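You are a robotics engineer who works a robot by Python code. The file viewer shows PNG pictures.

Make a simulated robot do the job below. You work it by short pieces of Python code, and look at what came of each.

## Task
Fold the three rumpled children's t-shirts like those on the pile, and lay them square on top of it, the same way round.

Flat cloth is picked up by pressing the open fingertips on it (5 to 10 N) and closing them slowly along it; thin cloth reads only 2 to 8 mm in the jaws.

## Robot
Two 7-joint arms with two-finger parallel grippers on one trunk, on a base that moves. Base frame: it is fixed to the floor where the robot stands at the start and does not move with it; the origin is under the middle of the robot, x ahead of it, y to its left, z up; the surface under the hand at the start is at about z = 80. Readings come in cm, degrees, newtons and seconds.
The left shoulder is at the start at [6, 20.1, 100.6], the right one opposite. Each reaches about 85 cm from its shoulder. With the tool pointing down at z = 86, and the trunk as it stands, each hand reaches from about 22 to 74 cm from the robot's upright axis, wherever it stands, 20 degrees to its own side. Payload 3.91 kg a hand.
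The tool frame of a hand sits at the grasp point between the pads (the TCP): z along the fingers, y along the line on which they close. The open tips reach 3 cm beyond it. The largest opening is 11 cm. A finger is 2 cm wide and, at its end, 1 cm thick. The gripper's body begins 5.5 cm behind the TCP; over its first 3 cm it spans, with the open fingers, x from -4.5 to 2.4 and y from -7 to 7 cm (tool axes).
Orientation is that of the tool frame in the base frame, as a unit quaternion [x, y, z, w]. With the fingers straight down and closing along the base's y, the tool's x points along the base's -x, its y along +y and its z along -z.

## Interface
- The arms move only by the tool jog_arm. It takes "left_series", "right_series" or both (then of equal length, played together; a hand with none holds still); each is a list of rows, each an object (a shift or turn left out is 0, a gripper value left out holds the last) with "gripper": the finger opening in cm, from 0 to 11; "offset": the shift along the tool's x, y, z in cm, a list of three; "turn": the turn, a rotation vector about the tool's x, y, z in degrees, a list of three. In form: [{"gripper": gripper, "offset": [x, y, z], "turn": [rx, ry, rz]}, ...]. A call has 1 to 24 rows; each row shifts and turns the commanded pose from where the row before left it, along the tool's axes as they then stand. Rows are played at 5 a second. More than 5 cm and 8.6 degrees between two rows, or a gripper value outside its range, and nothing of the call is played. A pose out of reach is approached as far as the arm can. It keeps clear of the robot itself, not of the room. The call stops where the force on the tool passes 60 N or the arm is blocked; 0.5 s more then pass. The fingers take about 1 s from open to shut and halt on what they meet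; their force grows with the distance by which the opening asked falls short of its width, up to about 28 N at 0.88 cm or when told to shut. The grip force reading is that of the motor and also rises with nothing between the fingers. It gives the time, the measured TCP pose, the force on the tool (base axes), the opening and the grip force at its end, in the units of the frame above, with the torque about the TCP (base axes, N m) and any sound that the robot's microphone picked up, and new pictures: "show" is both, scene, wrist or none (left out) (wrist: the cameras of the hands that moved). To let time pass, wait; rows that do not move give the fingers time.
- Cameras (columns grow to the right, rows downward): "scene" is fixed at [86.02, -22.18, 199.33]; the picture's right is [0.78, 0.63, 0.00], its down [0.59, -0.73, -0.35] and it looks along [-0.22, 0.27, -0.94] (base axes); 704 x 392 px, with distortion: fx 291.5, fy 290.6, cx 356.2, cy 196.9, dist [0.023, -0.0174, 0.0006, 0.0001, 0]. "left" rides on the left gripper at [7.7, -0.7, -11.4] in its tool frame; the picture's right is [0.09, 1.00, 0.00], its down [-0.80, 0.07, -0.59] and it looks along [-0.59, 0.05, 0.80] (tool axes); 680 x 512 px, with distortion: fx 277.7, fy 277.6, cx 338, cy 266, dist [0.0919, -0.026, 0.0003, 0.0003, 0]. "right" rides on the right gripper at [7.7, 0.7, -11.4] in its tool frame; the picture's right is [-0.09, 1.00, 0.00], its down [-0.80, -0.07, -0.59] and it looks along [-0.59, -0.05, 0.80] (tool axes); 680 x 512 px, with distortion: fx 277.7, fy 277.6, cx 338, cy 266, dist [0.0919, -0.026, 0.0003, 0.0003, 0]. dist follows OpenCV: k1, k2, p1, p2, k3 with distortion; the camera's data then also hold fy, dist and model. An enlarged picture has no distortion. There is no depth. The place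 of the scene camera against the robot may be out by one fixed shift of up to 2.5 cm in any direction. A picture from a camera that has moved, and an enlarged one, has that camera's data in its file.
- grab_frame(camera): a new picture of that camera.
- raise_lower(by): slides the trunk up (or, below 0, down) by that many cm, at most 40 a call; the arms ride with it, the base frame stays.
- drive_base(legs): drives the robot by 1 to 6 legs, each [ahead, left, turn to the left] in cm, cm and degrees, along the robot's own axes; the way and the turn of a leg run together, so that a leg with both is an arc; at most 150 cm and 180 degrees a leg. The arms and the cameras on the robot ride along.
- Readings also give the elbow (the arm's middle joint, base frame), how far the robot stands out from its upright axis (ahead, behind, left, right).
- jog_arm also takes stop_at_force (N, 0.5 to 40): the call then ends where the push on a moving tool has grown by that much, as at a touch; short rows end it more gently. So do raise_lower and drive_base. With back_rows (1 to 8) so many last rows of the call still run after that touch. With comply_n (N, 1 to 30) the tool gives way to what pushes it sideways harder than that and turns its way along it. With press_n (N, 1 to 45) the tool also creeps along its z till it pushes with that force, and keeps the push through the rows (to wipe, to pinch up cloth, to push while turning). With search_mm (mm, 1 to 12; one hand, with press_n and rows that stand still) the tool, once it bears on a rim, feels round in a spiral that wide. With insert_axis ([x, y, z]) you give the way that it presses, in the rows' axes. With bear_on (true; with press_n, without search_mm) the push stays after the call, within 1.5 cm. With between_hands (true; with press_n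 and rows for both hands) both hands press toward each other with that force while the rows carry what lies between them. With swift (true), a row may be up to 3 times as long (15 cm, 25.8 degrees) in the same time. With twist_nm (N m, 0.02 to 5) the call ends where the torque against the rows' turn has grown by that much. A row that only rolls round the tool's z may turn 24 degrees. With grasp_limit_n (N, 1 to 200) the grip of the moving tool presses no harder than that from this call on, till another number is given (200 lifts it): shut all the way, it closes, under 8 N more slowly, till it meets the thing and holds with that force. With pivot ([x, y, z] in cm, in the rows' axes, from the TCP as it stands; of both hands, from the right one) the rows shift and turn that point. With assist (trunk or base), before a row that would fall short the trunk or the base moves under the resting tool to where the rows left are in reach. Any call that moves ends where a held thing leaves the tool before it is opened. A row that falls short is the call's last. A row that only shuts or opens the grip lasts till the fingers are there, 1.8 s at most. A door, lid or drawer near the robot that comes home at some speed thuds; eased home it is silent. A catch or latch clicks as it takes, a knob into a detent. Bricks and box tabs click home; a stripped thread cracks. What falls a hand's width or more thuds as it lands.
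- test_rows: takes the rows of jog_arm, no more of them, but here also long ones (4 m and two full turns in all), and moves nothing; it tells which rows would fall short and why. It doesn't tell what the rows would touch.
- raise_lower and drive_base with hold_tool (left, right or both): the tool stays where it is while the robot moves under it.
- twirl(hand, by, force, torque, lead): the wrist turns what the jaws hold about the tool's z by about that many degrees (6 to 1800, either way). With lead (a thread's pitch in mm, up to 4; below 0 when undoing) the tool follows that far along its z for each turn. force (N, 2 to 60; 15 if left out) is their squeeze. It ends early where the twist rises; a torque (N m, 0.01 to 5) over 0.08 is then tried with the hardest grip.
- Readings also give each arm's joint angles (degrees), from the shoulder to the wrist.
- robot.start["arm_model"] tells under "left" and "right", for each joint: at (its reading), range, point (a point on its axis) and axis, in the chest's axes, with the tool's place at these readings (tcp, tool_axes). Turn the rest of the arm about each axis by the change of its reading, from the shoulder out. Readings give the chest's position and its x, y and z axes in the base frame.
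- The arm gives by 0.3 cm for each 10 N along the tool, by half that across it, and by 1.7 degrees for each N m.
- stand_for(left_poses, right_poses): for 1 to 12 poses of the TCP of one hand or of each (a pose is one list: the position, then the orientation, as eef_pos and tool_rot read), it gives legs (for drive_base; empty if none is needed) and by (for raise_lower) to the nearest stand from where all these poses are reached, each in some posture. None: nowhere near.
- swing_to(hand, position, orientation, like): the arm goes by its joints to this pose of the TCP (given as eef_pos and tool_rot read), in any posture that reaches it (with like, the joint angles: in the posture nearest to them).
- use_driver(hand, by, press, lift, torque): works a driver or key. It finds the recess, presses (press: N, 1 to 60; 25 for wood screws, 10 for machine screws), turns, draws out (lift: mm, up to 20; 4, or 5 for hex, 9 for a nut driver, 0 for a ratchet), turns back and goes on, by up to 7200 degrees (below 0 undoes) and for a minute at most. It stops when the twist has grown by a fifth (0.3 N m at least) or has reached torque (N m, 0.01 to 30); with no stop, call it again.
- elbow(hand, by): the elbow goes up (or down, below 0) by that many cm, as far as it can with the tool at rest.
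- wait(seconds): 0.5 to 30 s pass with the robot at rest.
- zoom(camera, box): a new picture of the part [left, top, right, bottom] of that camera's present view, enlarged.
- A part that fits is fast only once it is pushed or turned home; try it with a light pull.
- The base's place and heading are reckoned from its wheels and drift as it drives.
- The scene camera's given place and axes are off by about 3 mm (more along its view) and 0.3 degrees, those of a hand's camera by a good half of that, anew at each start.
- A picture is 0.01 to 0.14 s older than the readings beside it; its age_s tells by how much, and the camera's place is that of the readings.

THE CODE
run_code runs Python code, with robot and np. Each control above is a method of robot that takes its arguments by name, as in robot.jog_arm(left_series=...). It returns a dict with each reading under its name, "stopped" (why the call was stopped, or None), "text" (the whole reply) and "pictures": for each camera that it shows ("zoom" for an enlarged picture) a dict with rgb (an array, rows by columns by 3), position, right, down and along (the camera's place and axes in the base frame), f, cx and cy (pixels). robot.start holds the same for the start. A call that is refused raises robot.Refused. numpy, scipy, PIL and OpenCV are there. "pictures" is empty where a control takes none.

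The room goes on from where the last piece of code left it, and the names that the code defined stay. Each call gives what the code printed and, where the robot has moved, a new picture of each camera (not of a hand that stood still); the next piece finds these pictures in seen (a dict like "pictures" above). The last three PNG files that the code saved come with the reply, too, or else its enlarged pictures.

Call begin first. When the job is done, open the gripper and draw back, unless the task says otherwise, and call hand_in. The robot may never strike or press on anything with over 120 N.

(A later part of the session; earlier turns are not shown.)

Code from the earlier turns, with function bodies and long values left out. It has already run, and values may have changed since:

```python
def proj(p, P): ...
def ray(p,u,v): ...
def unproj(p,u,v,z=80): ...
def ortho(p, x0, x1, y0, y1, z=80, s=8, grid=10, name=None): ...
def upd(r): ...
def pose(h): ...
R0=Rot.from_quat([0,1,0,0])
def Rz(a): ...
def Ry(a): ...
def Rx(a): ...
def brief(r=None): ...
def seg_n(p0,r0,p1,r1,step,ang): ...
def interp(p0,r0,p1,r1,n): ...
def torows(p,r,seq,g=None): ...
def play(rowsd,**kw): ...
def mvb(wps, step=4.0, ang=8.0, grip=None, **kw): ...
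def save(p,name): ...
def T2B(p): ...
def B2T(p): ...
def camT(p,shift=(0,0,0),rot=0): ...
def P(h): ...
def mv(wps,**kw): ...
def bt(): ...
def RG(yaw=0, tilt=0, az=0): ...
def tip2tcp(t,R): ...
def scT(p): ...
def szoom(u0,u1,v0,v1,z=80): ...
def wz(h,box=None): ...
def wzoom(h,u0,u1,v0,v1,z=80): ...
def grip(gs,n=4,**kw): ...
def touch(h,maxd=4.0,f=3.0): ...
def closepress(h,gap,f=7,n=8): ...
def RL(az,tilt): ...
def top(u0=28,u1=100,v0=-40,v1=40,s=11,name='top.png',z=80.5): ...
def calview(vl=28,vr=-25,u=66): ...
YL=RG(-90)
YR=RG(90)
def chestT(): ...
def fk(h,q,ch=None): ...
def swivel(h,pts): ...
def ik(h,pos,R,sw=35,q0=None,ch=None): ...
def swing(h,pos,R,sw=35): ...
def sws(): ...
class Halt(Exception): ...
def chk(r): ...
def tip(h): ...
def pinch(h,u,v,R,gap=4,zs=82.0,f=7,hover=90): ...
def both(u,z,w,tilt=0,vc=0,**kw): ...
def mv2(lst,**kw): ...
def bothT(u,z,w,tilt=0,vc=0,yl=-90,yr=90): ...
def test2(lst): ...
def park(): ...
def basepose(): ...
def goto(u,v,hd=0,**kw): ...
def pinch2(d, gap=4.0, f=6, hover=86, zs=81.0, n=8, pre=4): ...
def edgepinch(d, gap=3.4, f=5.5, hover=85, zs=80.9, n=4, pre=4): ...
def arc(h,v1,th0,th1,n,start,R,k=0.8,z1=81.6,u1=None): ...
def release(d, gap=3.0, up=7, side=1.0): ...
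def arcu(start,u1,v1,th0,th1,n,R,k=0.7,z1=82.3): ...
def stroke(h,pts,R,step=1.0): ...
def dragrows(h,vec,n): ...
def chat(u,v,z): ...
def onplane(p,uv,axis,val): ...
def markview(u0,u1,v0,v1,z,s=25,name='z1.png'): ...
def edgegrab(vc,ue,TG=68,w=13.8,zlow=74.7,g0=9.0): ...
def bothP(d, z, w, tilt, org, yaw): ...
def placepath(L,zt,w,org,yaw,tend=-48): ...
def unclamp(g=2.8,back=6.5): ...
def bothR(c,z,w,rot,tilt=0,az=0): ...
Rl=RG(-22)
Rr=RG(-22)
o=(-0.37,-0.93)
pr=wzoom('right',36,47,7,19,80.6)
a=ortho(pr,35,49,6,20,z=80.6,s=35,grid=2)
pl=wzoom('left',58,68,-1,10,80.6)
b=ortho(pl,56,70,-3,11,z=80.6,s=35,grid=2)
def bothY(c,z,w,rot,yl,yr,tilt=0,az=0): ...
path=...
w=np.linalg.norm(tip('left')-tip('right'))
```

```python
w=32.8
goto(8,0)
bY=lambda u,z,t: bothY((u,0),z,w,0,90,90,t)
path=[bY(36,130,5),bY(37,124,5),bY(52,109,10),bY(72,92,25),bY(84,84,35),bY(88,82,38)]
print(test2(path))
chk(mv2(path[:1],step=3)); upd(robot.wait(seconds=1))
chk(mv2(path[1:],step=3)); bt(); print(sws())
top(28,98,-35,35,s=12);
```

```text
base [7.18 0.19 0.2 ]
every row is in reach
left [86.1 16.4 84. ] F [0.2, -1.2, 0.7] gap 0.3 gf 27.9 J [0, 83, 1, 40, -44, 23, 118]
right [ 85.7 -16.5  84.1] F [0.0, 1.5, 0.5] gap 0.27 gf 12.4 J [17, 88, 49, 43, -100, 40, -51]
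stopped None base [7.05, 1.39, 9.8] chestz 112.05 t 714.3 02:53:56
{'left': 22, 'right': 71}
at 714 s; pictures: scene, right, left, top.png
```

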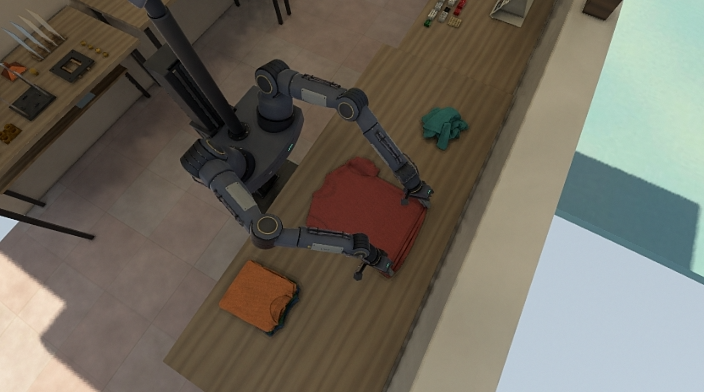

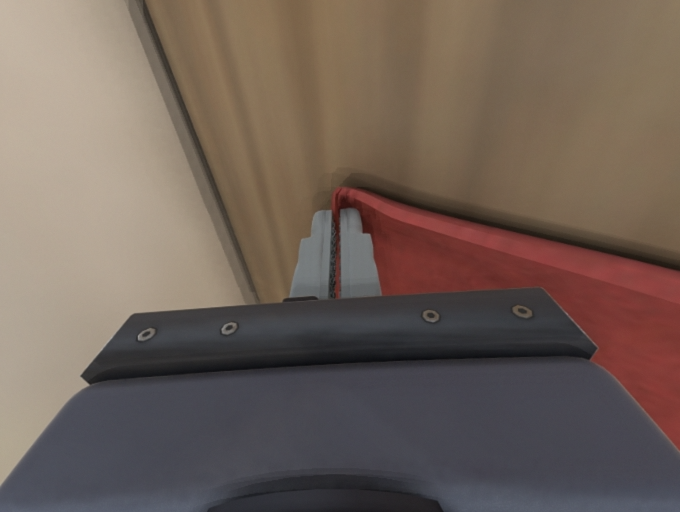

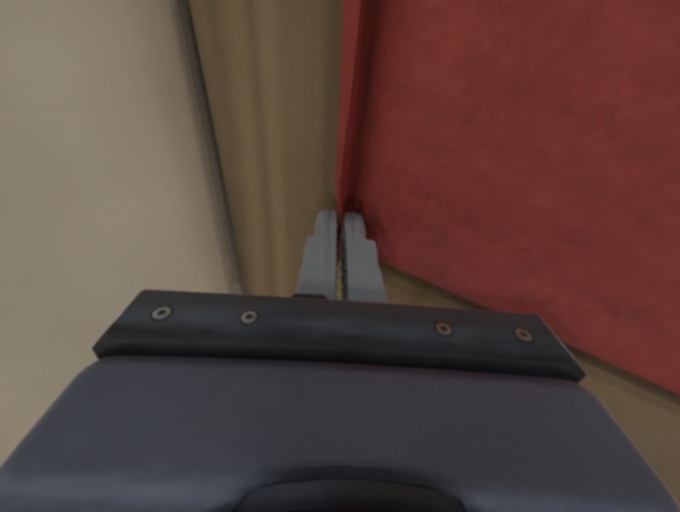

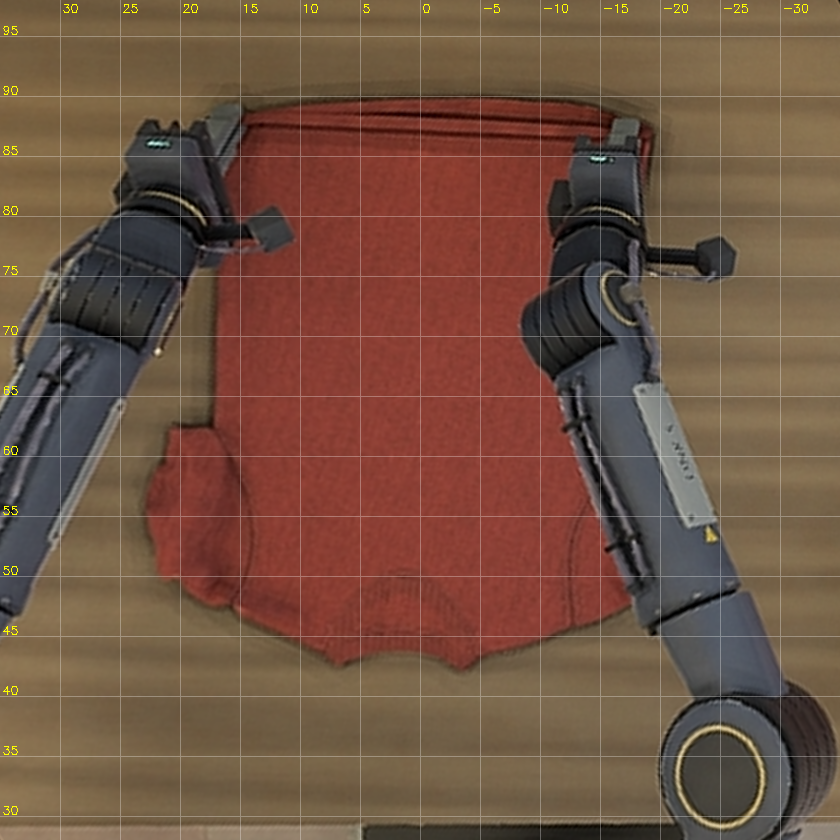

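```python
grip({'left':2.5,'right':2.5},2)
chk(mv2([bY(90.5,82.0,42),bY(92.5,82.0,45),bY(91,90,45),bY(70,100,20)],step=2))
swing('left',[44,36,104],YL,35); swing('right',[44,-36,104],YR,35); bt()
top(33,98,-32,32,s=14);
```

```text
left [ 43.9  36.  104.1] F [-0.4, 0.3, -0.6] gap 2.51 gf 0.0 J [63, 15, 52, 113, -38, 59, -83]
right [ 44.1 -36.  104. ] F [0.0, 0.3, 0.1] gap 2.5 gf 0.1 J [68, 16, 55, 112, -38, 59, -84]
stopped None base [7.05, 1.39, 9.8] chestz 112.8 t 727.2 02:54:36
at 727 s; pictures: scene, right, left, top.png
```

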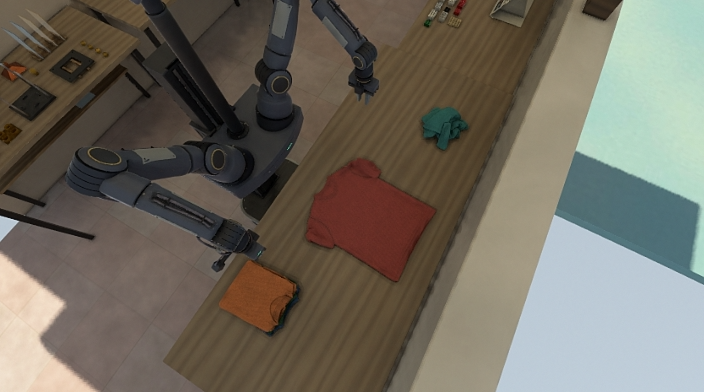

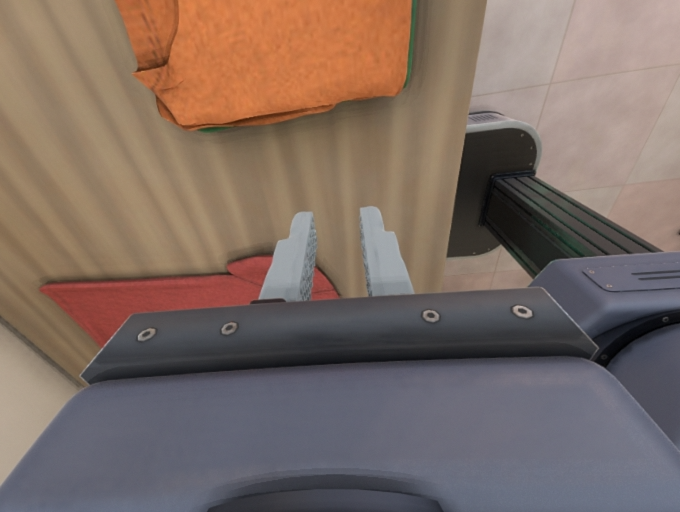

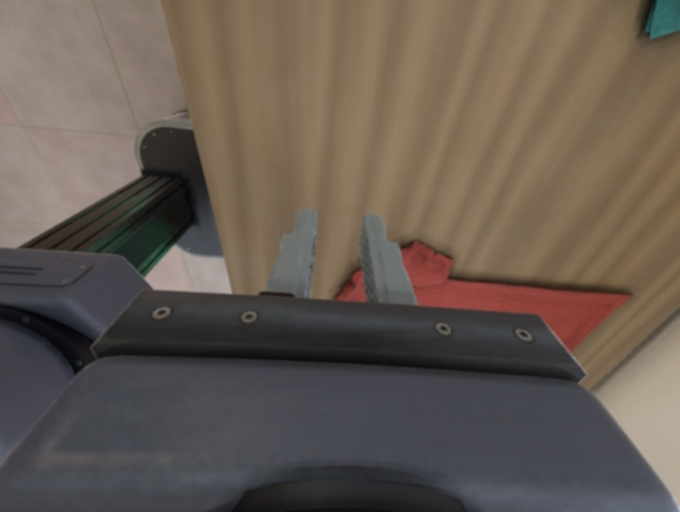

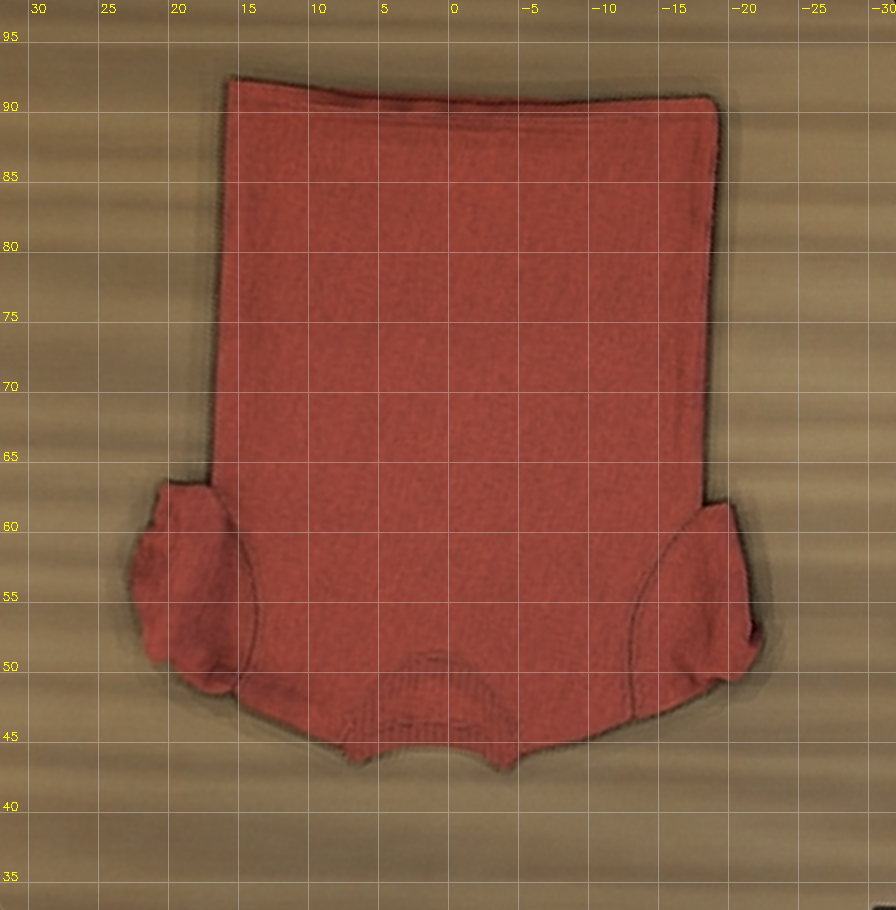

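```python
mv({'left':[([55,25,93],YL)],'right':[([54,-25,93],YR)]},grip=10)
pr=wzoom('right',45,65,-27,-11,81); a=ortho(pr,44,66,-28,-10,z=81,s=30,grid=2)
pl=wzoom('left',45,65,11,27,81); b=ortho(pl,44,66,10,28,z=81,s=30,grid=2); save(np.hstack([b,a]),'z1.png')
```

```text
at 729 s; pictures: scene, right, left, z1.png
```

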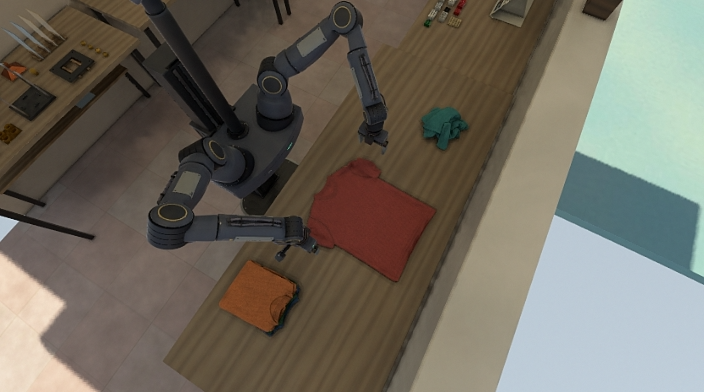

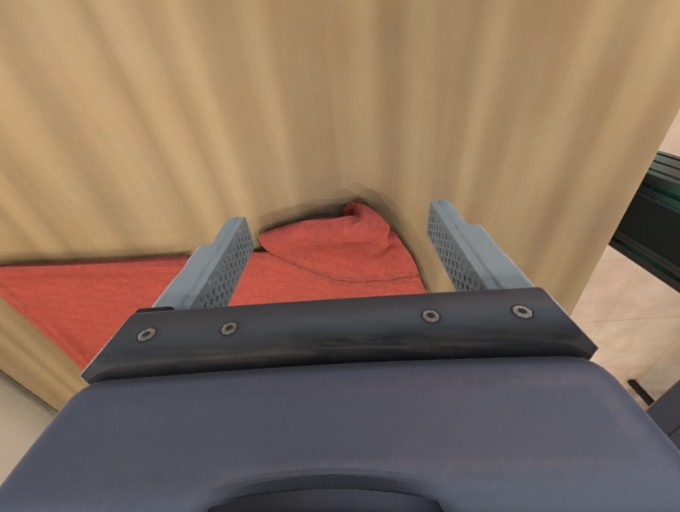

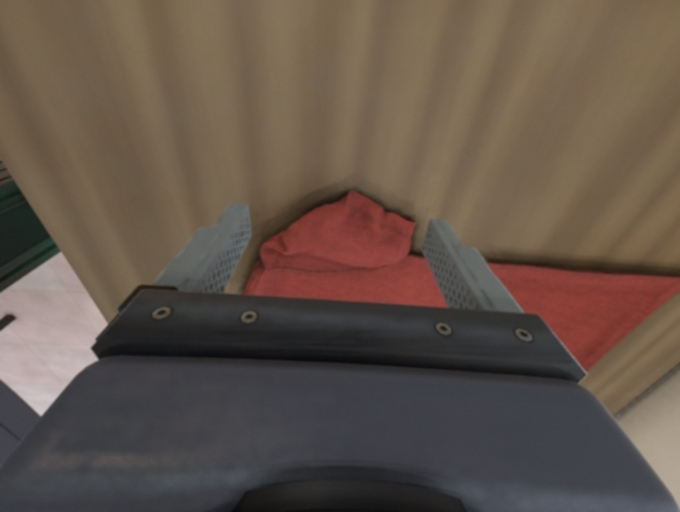

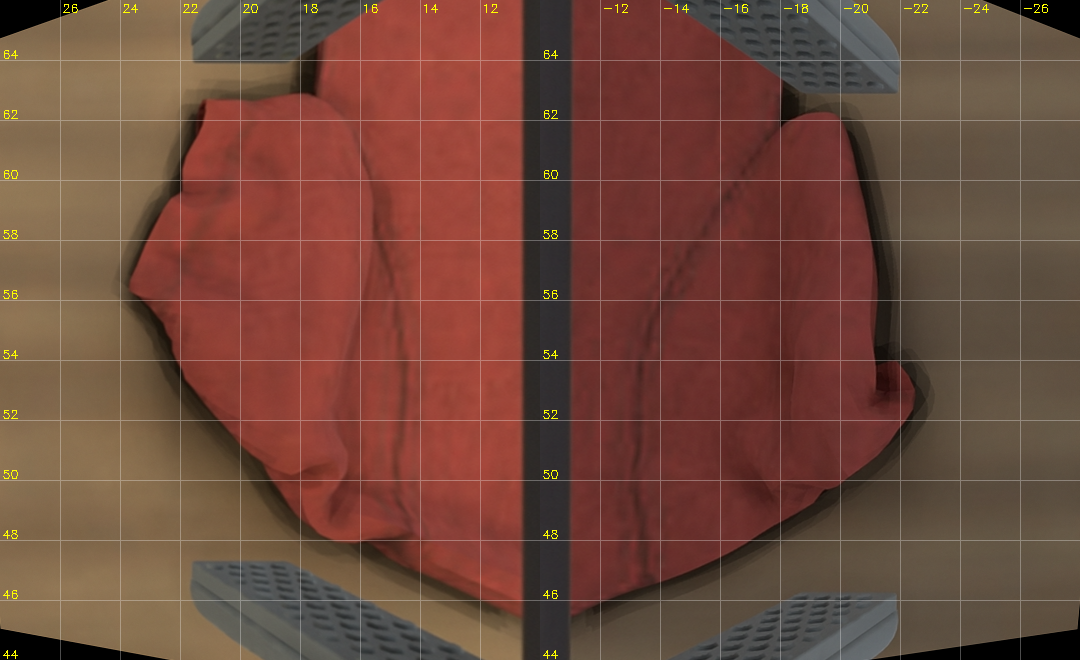

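```python
Rl=RG(-138); Rr=RG(115)
pinch2({'left':(55.7,22.5,Rl),'right':(48.7,-16.0,Rr)},gap={'left':3.0,'right':3.4},zs=81.3,n=3)
Rl2=RG(-120); Rr2=RG(110,38,-70)
chk(mv({'left':[(tip2tcp([51.5,23.3,83],Rl2),Rl2)],'right':[(tip2tcp([46,-16,88],Rr2),Rr2)]},step=1.5,ang=5)); bt()
save(szoom(36,62,-32,-8,83),'z1.png')
```

```text
left tip [55.73 22.36 80.21] gap 0.31 gf 8.9 F [-0.3, -0.2, 5.8]
right tip [ 48.61 -16.02  80.38] gap 0.3 gf 7.6 F [1.4, 0.2, 4.6]
left [51.3 23.2 85.7] F [0.6, -0.1, -0.3] gap 0.28 gf 8.3 J [34, 54, 36, 108, -74, 51, -69]
right [ 45.4 -14.3  90.1] F [-0.1, 0.9, -0.2] gap 0.28 gf 7.6 J [-5, 60, 26, 119, -86, 79, -10]
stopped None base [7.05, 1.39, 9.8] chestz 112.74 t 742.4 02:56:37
at 743 s; pictures: scene, right, left, z1.png
```

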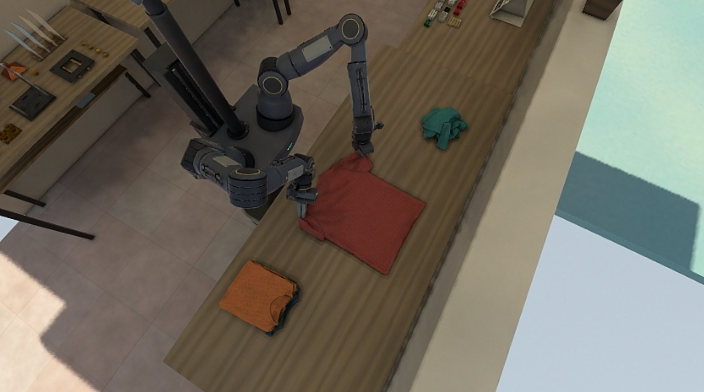

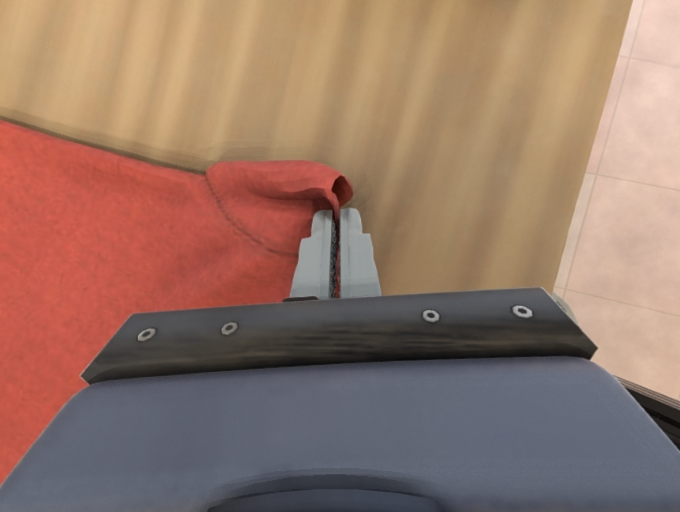

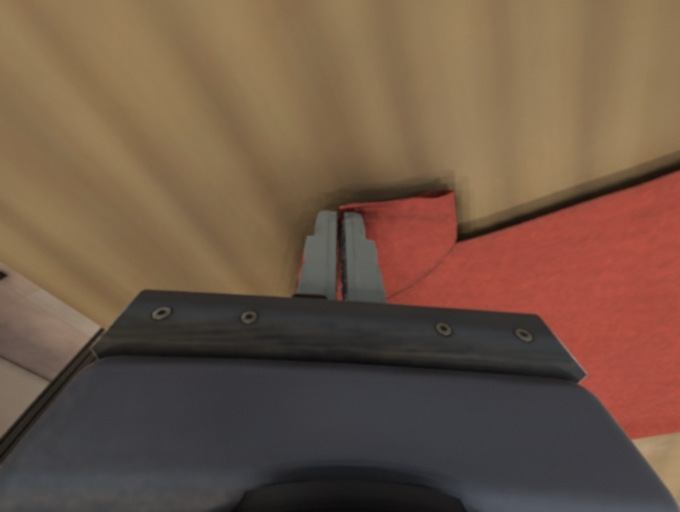

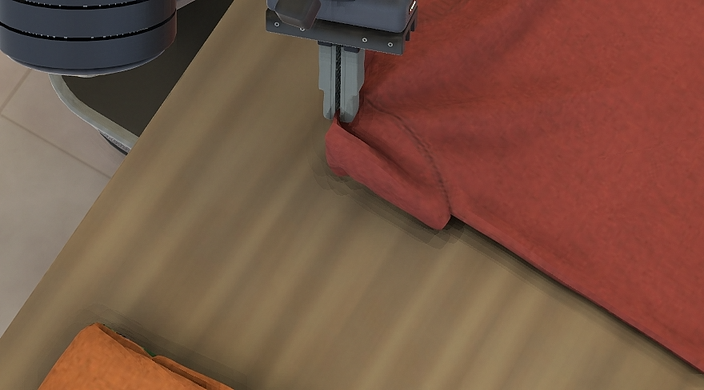

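```python
chk(mv({'left':[(tip2tcp([54,23,95],Rl2),Rl2)],'right':[(tip2tcp([52,-16,99],Rr2),Rr2)]},step=3,ang=5)); upd(robot.wait(seconds=0.6)); bt()
save(szoom(40,66,-32,-6,90),'z1.png')
```

```text
left [54.  23.2 97.9] F [0.3, -0.3, -0.6] gap 0.28 gf 7.9 J [34, 42, 47, 102, -58, 64, -80]
right [ 51.3 -14.2 101.3] F [0.1, 1.0, 0.2] gap 0.28 gf 7.6 J [-4, 46, 32, 109, -75, 86, -32]
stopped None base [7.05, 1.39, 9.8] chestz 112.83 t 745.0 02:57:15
at 745 s; pictures: scene, right, left, z1.png
```

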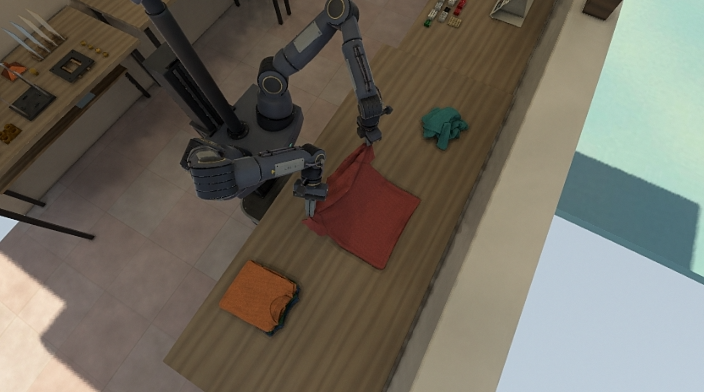

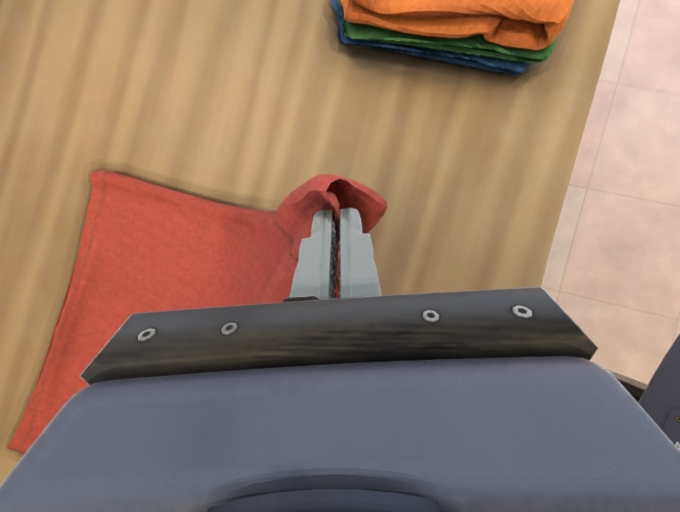

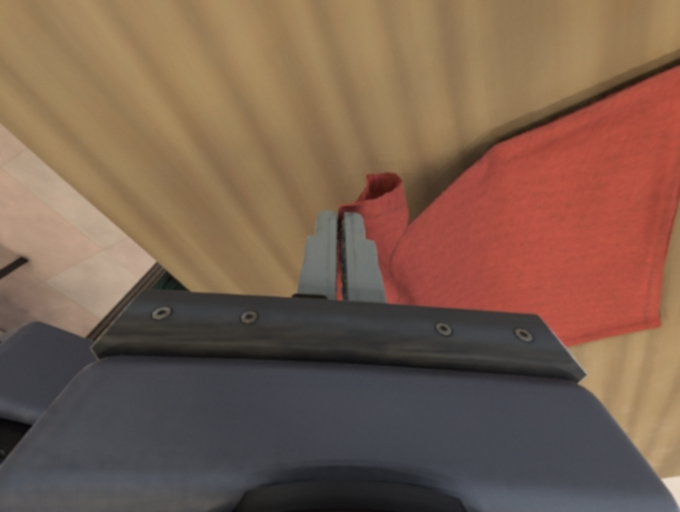

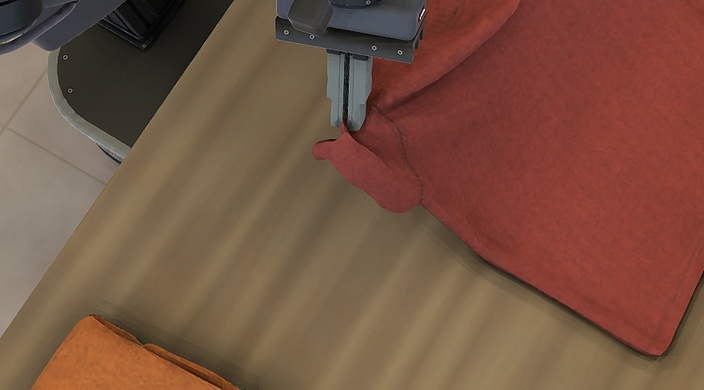

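```python
save(szoom(40,70,-22,32,92),'z1.png')
chk(mv({'left':[(tip2tcp([50,23.8,86],Rl2),Rl2)],'right':[(tip2tcp([44,-16.5,90],Rr2),Rr2)]},step=2,ang=5)); bt()
save(szoom(32,64,-28,30,84),'z2.png')
```

```text
left [50.  23.9 89. ] F [0.1, -0.2, 0.1] gap 0.28 gf 8.0 J [36, 48, 39, 111, -70, 52, -71]
right [ 43.4 -15.   92.3] F [0.2, 0.2, 0.2] gap 0.28 gf 7.7 J [-6, 56, 27, 124, -83, 80, -8]
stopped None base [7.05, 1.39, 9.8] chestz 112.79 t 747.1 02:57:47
at 747 s; pictures: scene, right, left, z1.png, z2.png
```

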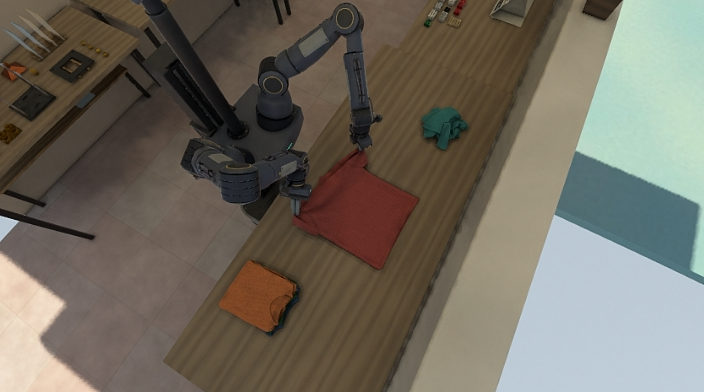

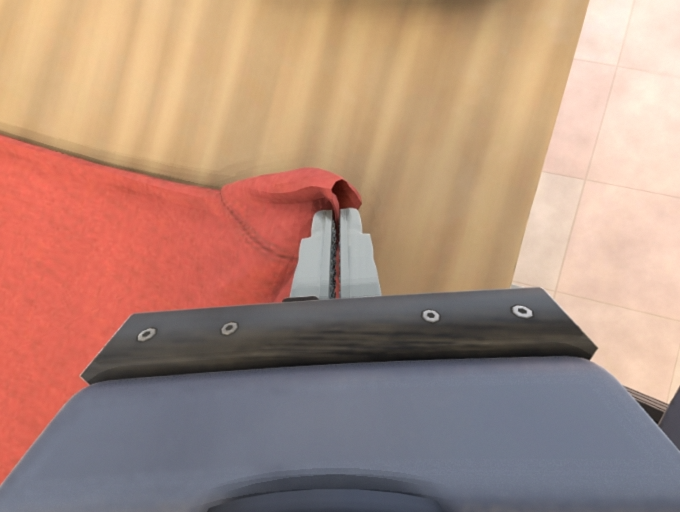

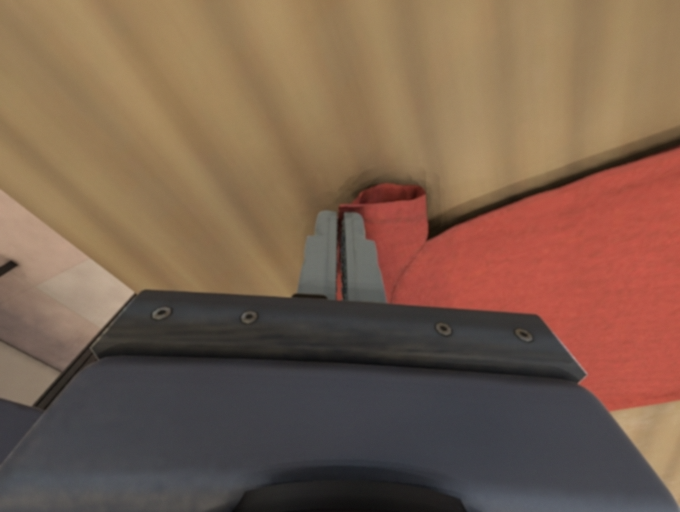

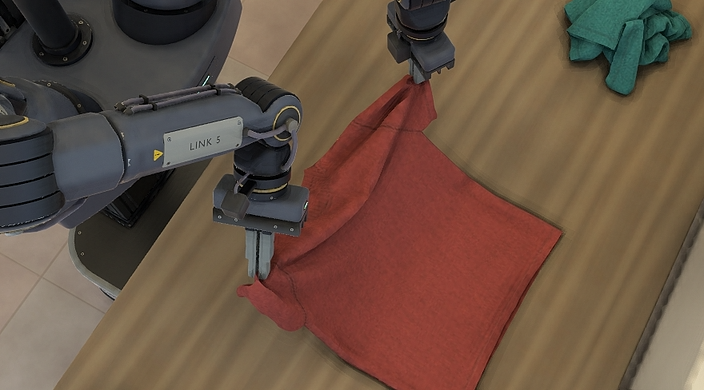

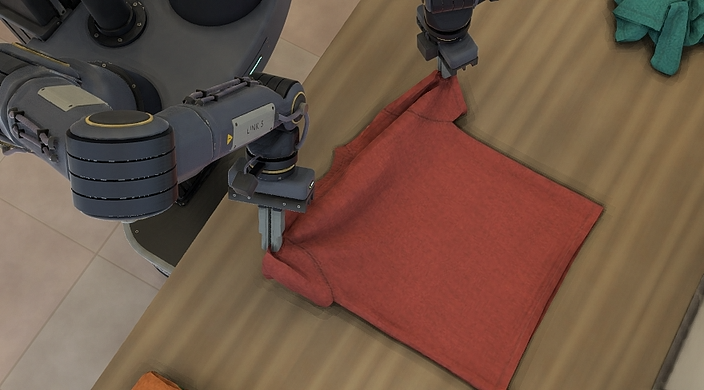

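```python
chk(mv({'left':[(tip2tcp([46,24,85],Rl2),Rl2),(tip2tcp([46.5,24.3,81],Rl2),Rl2)],'right':[(tip2tcp([40,-17,87],Rr2),Rr2),(tip2tcp([41,-17,81.5],Rr2),Rr2)]},step=1.5,ang=5)); bt()
grip({'left':3,'right':3},2)
chk(mv({'left':[(tip2tcp([46.5,25,90],Rl2),Rl2),([44,36,102],YL)],'right':[(tip2tcp([41,-16,90],Rr2),Rr2),([46,-28,90],RL(90,15))]},grip=9))
save(wz('right',[160,60,520,310])['rgb'][::-1,::-1],'z1.png')
top(28,93,-32,32,s=14);
```

```text
left [46.5 24.2 84.1] F [-0.1, 0.6, 0.4] gap 0.28 gf 8.5 J [37, 52, 33, 117, -82, 46, -61]
right [ 40.2 -15.4  83.9] F [-0.5, 1.1, 0.8] gap 0.28 gf 6.9 J [-5, 71, 20, 125, -95, 77, 6]
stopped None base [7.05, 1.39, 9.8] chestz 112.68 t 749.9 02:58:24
at 754 s; pictures: scene, right, left, z1.png, top.png
```

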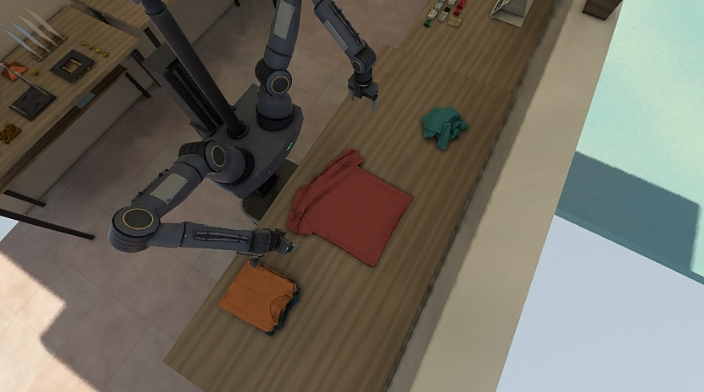

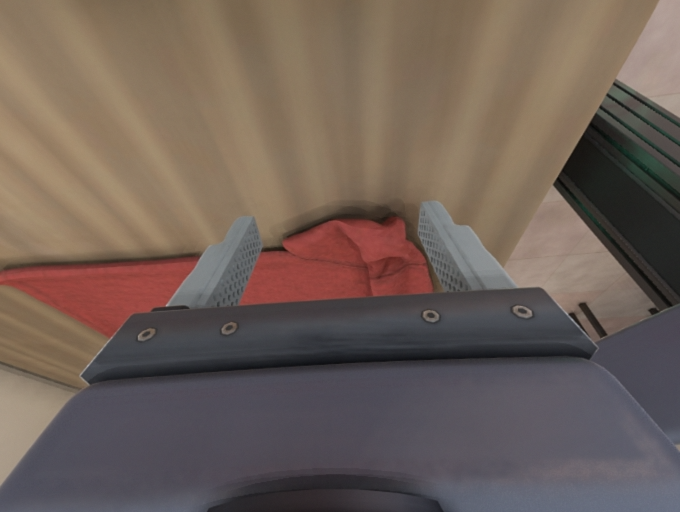

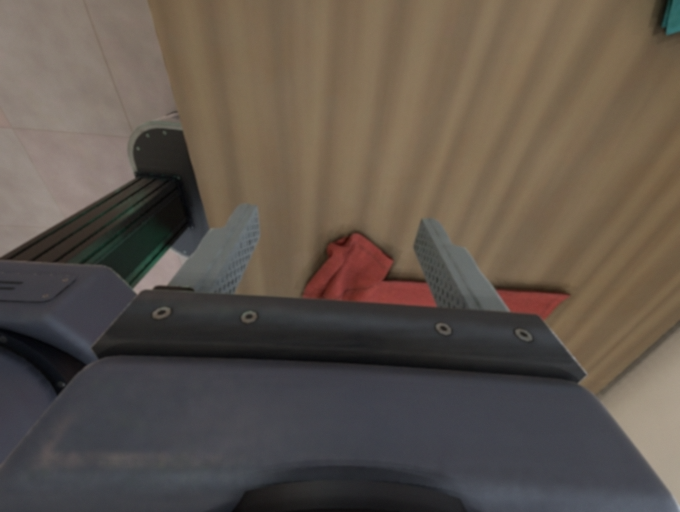

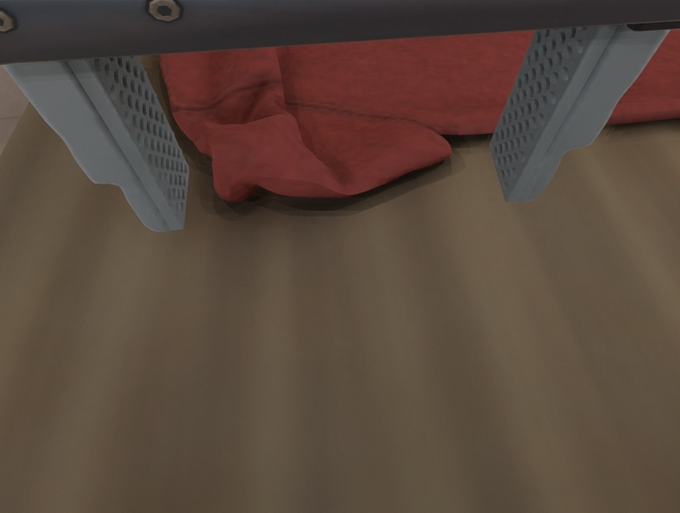

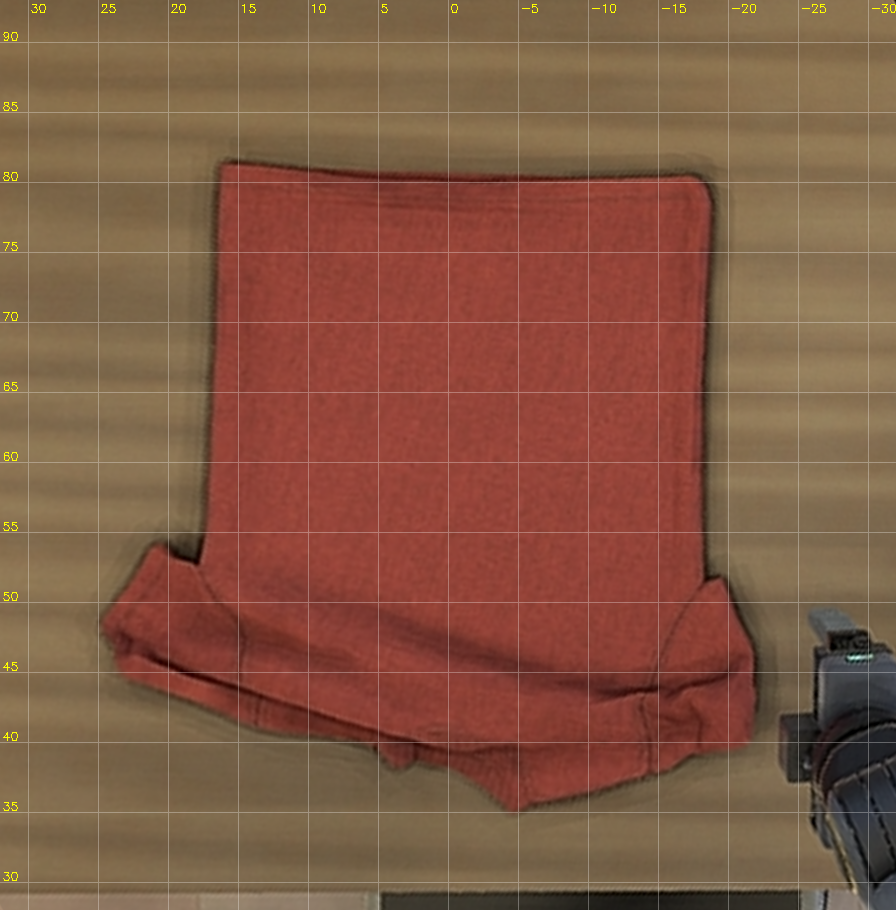

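```python
chk(mv({'right':[([43,-27.5,87.5],RL(80,35))]},grip=11)); bt()
p=wz('right',[220,140,460,300]); save(p['rgb'][::-1,::-1],'z1.png')
chk(mv({'right':[([43,-24,92],RL(90,0))]},grip=11));
p=wzoom('right',36,54,-25,-11,81.5); ortho(p,35,55,-27,-9,z=81.5,s=36,grid=2,name='z2.png');
```

```text
left [ 43.9  35.7 102.2] F [-0.5, 0.1, 0.2] gap 9.07 gf 0.1 J [62, 17, 49, 114, -40, 56, -81]
right [ 42.9 -27.4  87.3] F [-0.1, -0.8, -1.0] gap 11.03 gf 0.0 J [77, 52, 51, 116, -40, 37, -84]
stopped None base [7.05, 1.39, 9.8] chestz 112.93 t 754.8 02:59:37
at 756 s; pictures: scene, right, z1.png, z2.png
```

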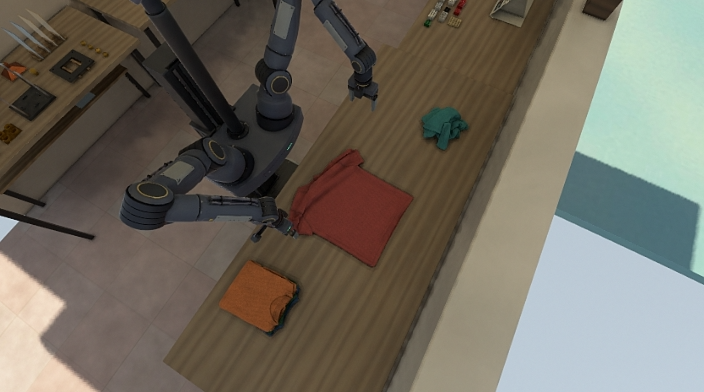

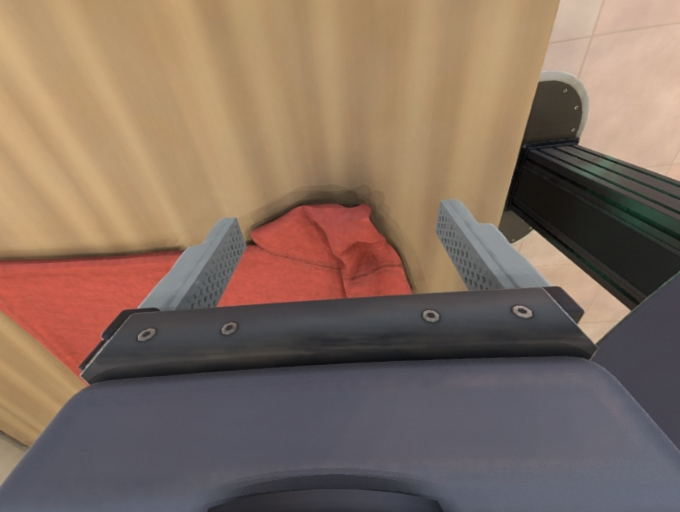

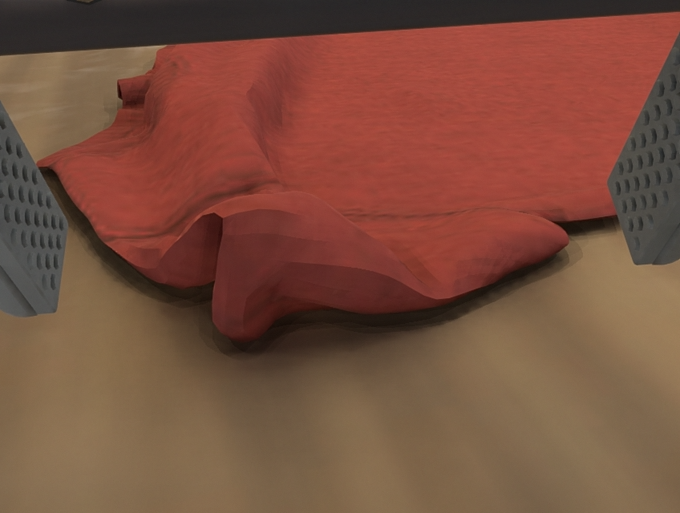

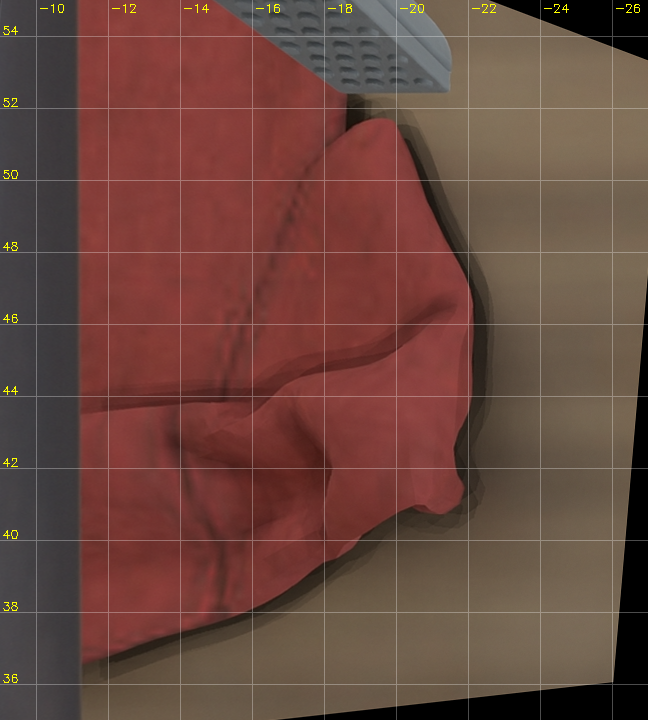

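```python
chk(mv({'right':[([43,-10,97],YR)]},grip=3))
swing('left',tip2tcp([57,9,90],R0),R0,45)
chk(mv({'left':[(tip2tcp([57,9,81.3],R0),R0)]},grip=11,step=2))
r=play({'left':[{'offset':[0,0,0]}]*5},press_n=4,bear_on=True); print(tip('left'),r['left_ft_force'])
Rc=RG(90)
chk(mv({'right':[(tip2tcp([38.5,2,88],Rc),Rc)]},grip=3))
p=wzoom('right',33,46,-3,12,81); ortho(p,32,48,-4,14,z=81,s=40,grid=2,name='z1.png'); bt()
```

```text
[56.80296983  9.04567418 80.46002401] [0.3, -0.2, 0.7]
left [56.8  9.  83.2] F [0.0, 1.0, 2.3] gap 11.0 gf 0.1 J [5, 65, 22, 91, -61, 47, 57]
right [38.   2.1 91.1] F [-0.4, 0.8, -0.3] gap 3.01 gf 0.1 J [-12, 56, 33, 120, -67, 48, 8]
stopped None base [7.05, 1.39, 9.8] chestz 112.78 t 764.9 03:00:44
at 765 s; pictures: scene, right, left, z1.png
```

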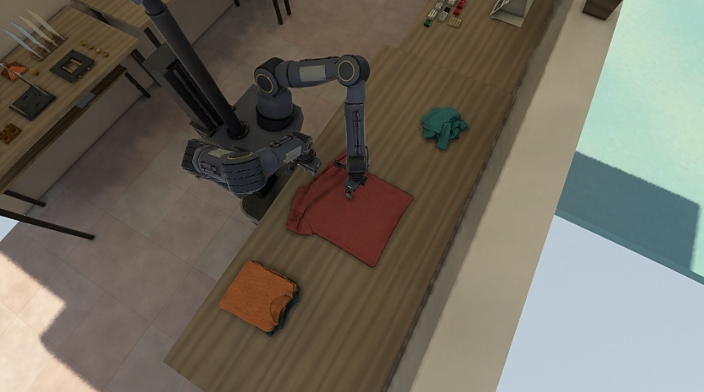

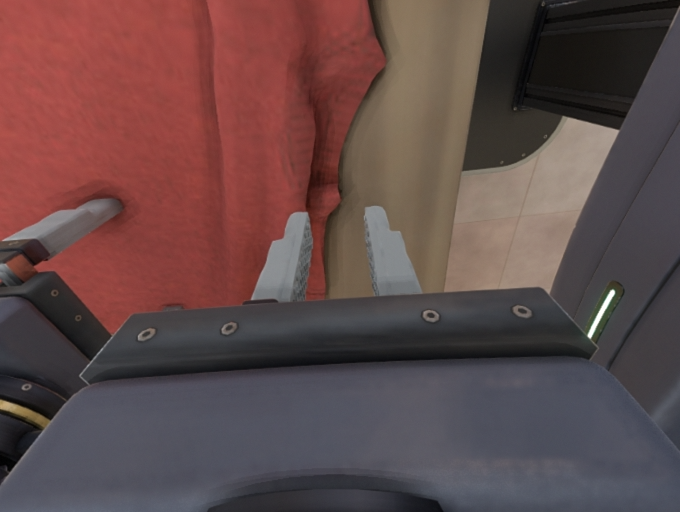

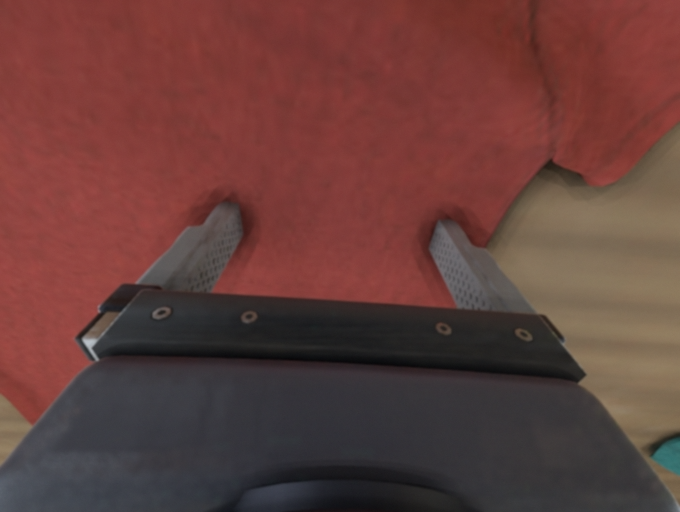

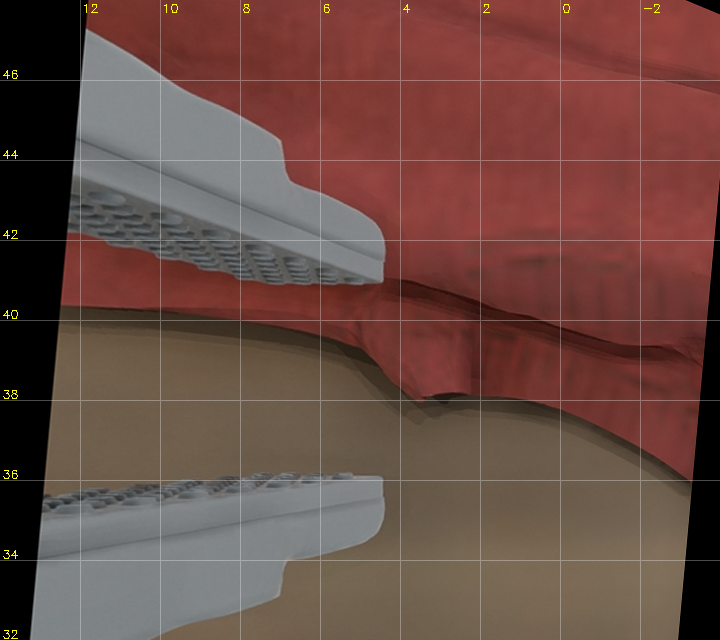

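```python
chk(mv({'right':[(tip2tcp([39.0,3.7,84],Rc),Rc)]},grip=0,step=2))
chk(mv({'right':[(tip2tcp([39.0,3.7,81.2],Rc),Rc)]},step=1))
r=play({'right':[{'offset':[0,0,0]}]*4+dragrows('right',[-3.9,1.3,0],8)},press_n=3.5); bt()
chk(mv({'right':[(tip2tcp([35,5,88],Rc),Rc),([42,-30,100],YR)],'left':[(tip2tcp([57,9,90],R0),R0),([44,34,102],RG(-60))]},step=4))
top(28,93,-32,32,s=14);
```

```text
left [56.7  9.1 83.2] F [0.4, -0.2, 3.1] gap 11.0 gf 0.2 J [5, 66, 22, 91, -62, 47, 57]
right [35.3  4.8 83.2] F [1.6, 0.1, 3.6] gap 0.02 gf 21.4 J [-20, 70, 24, 117, -82, 40, 25]
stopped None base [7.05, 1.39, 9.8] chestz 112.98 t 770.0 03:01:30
at 773 s; pictures: scene, right, left, top.png
```

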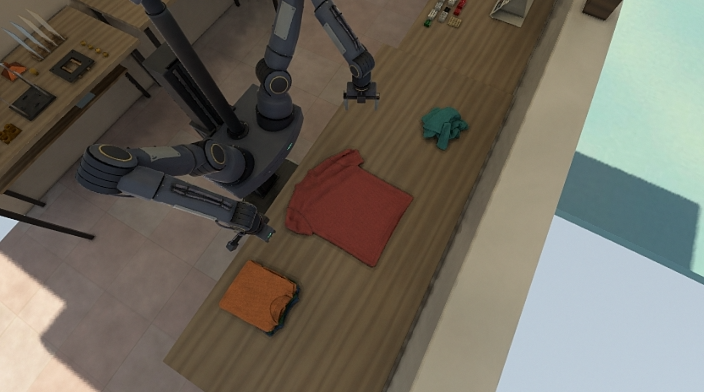

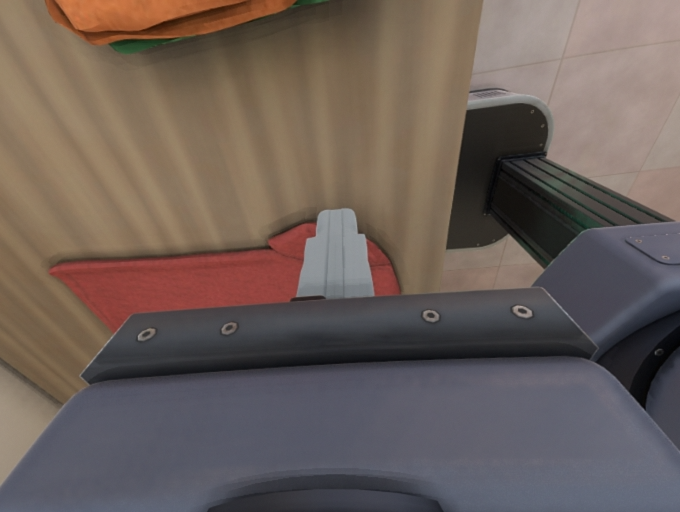

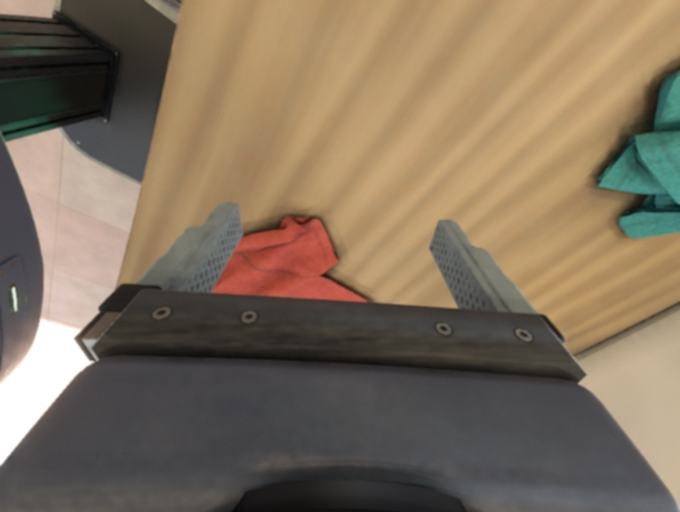

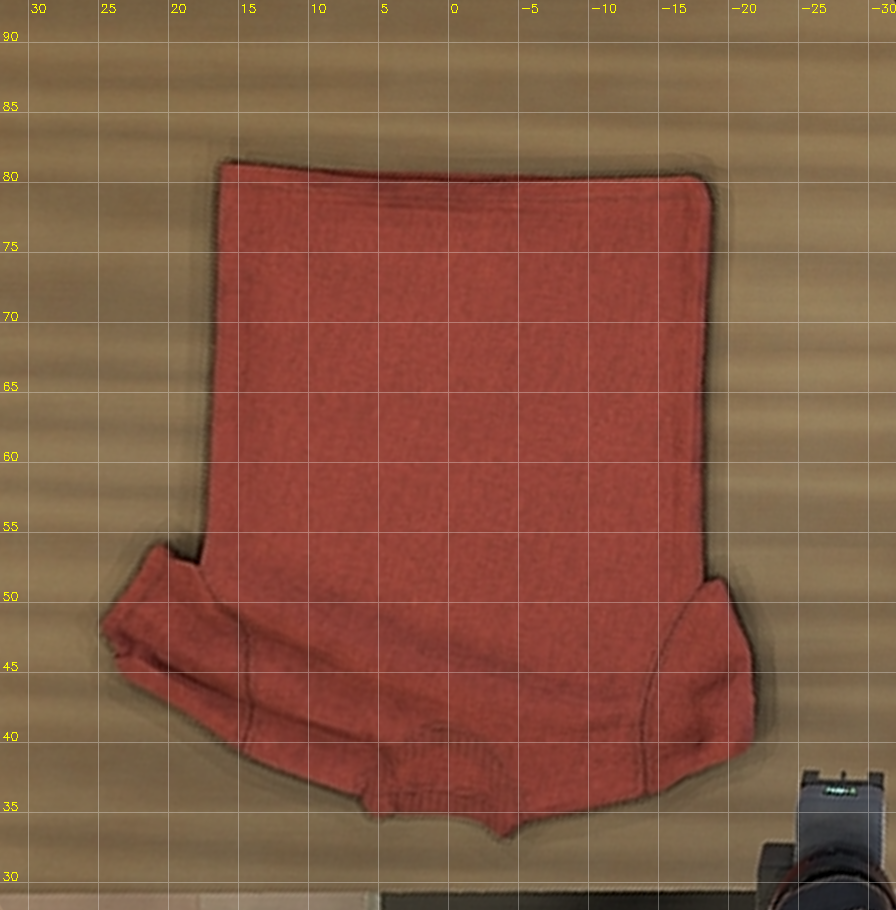

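```python
def pin(h,u,v,R=R0,gap=11,f=4,sw=45):
    swing(h,tip2tcp([u,v,90],R),R,sw)
    chk(mv({h:[(tip2tcp([u,v,81.0],R),R)]},grip=gap,step=2))
    r=play({h:[{'offset':[0,0,0]}]*6},press_n=f,bear_on=True); print('pin',np.round(tip(h),2),r[h+'_ft_force'])
def slide(h,u,v,d,R,f=3.0,z0=81.2,hov=84.5):
    chk(mv({h:[(tip2tcp([u,v,hov],R),R)]},grip=0,step=3))
    chk(mv({h:[(tip2tcp([u,v,z0],R),R)]},step=1.2))
    n=max(3,int(np.hypot(*d)/0.5))
    r=play({h:[{'offset':[0,0,0]}]*4+dragrows(h,[d[0],d[1],0],n)},press_n=f); t=tip(h); print('slid to',np.round(t,2),r[h+'_ft_force'])
    chk(mv({h:[(tip2tcp([t[0],t[1],hov],R),R)]},step=2))
pin('right',60,7)
chk(mv({'left':[(tip2tcp([42,16,92],YL),YL)]},grip=0))
slide('left',40.4,14.0,(-2.3,0.9),YL)
slide('left',36.2,5.3,(-1.4,0.3),YL)
slide('left',44.6,21.0,(-2.2,1.3),YL)
chk(mv({'left':[([44,34,102],YL)],'right':[(tip2tcp([60,7,90],R0),R0)]}))
chk(mv({'right':[([50,-20,100],RG(45)),([42,-32,100],YR)]}))
top(28,93,-32,32,s=14);
```

```text
pin [60.    6.93 80.27] [-0.6, -1.0, 5.9]
slid to [37.95 14.86 80.29] [0.8, 0.0, -0.2]
slid to [34.65  5.66 80.56] [-0.7, -0.9, -0.4]
slid to [42.32 22.39 80.41] [0.8, -0.3, 1.0]
at 804 s; pictures: scene, right, left, top.png
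```

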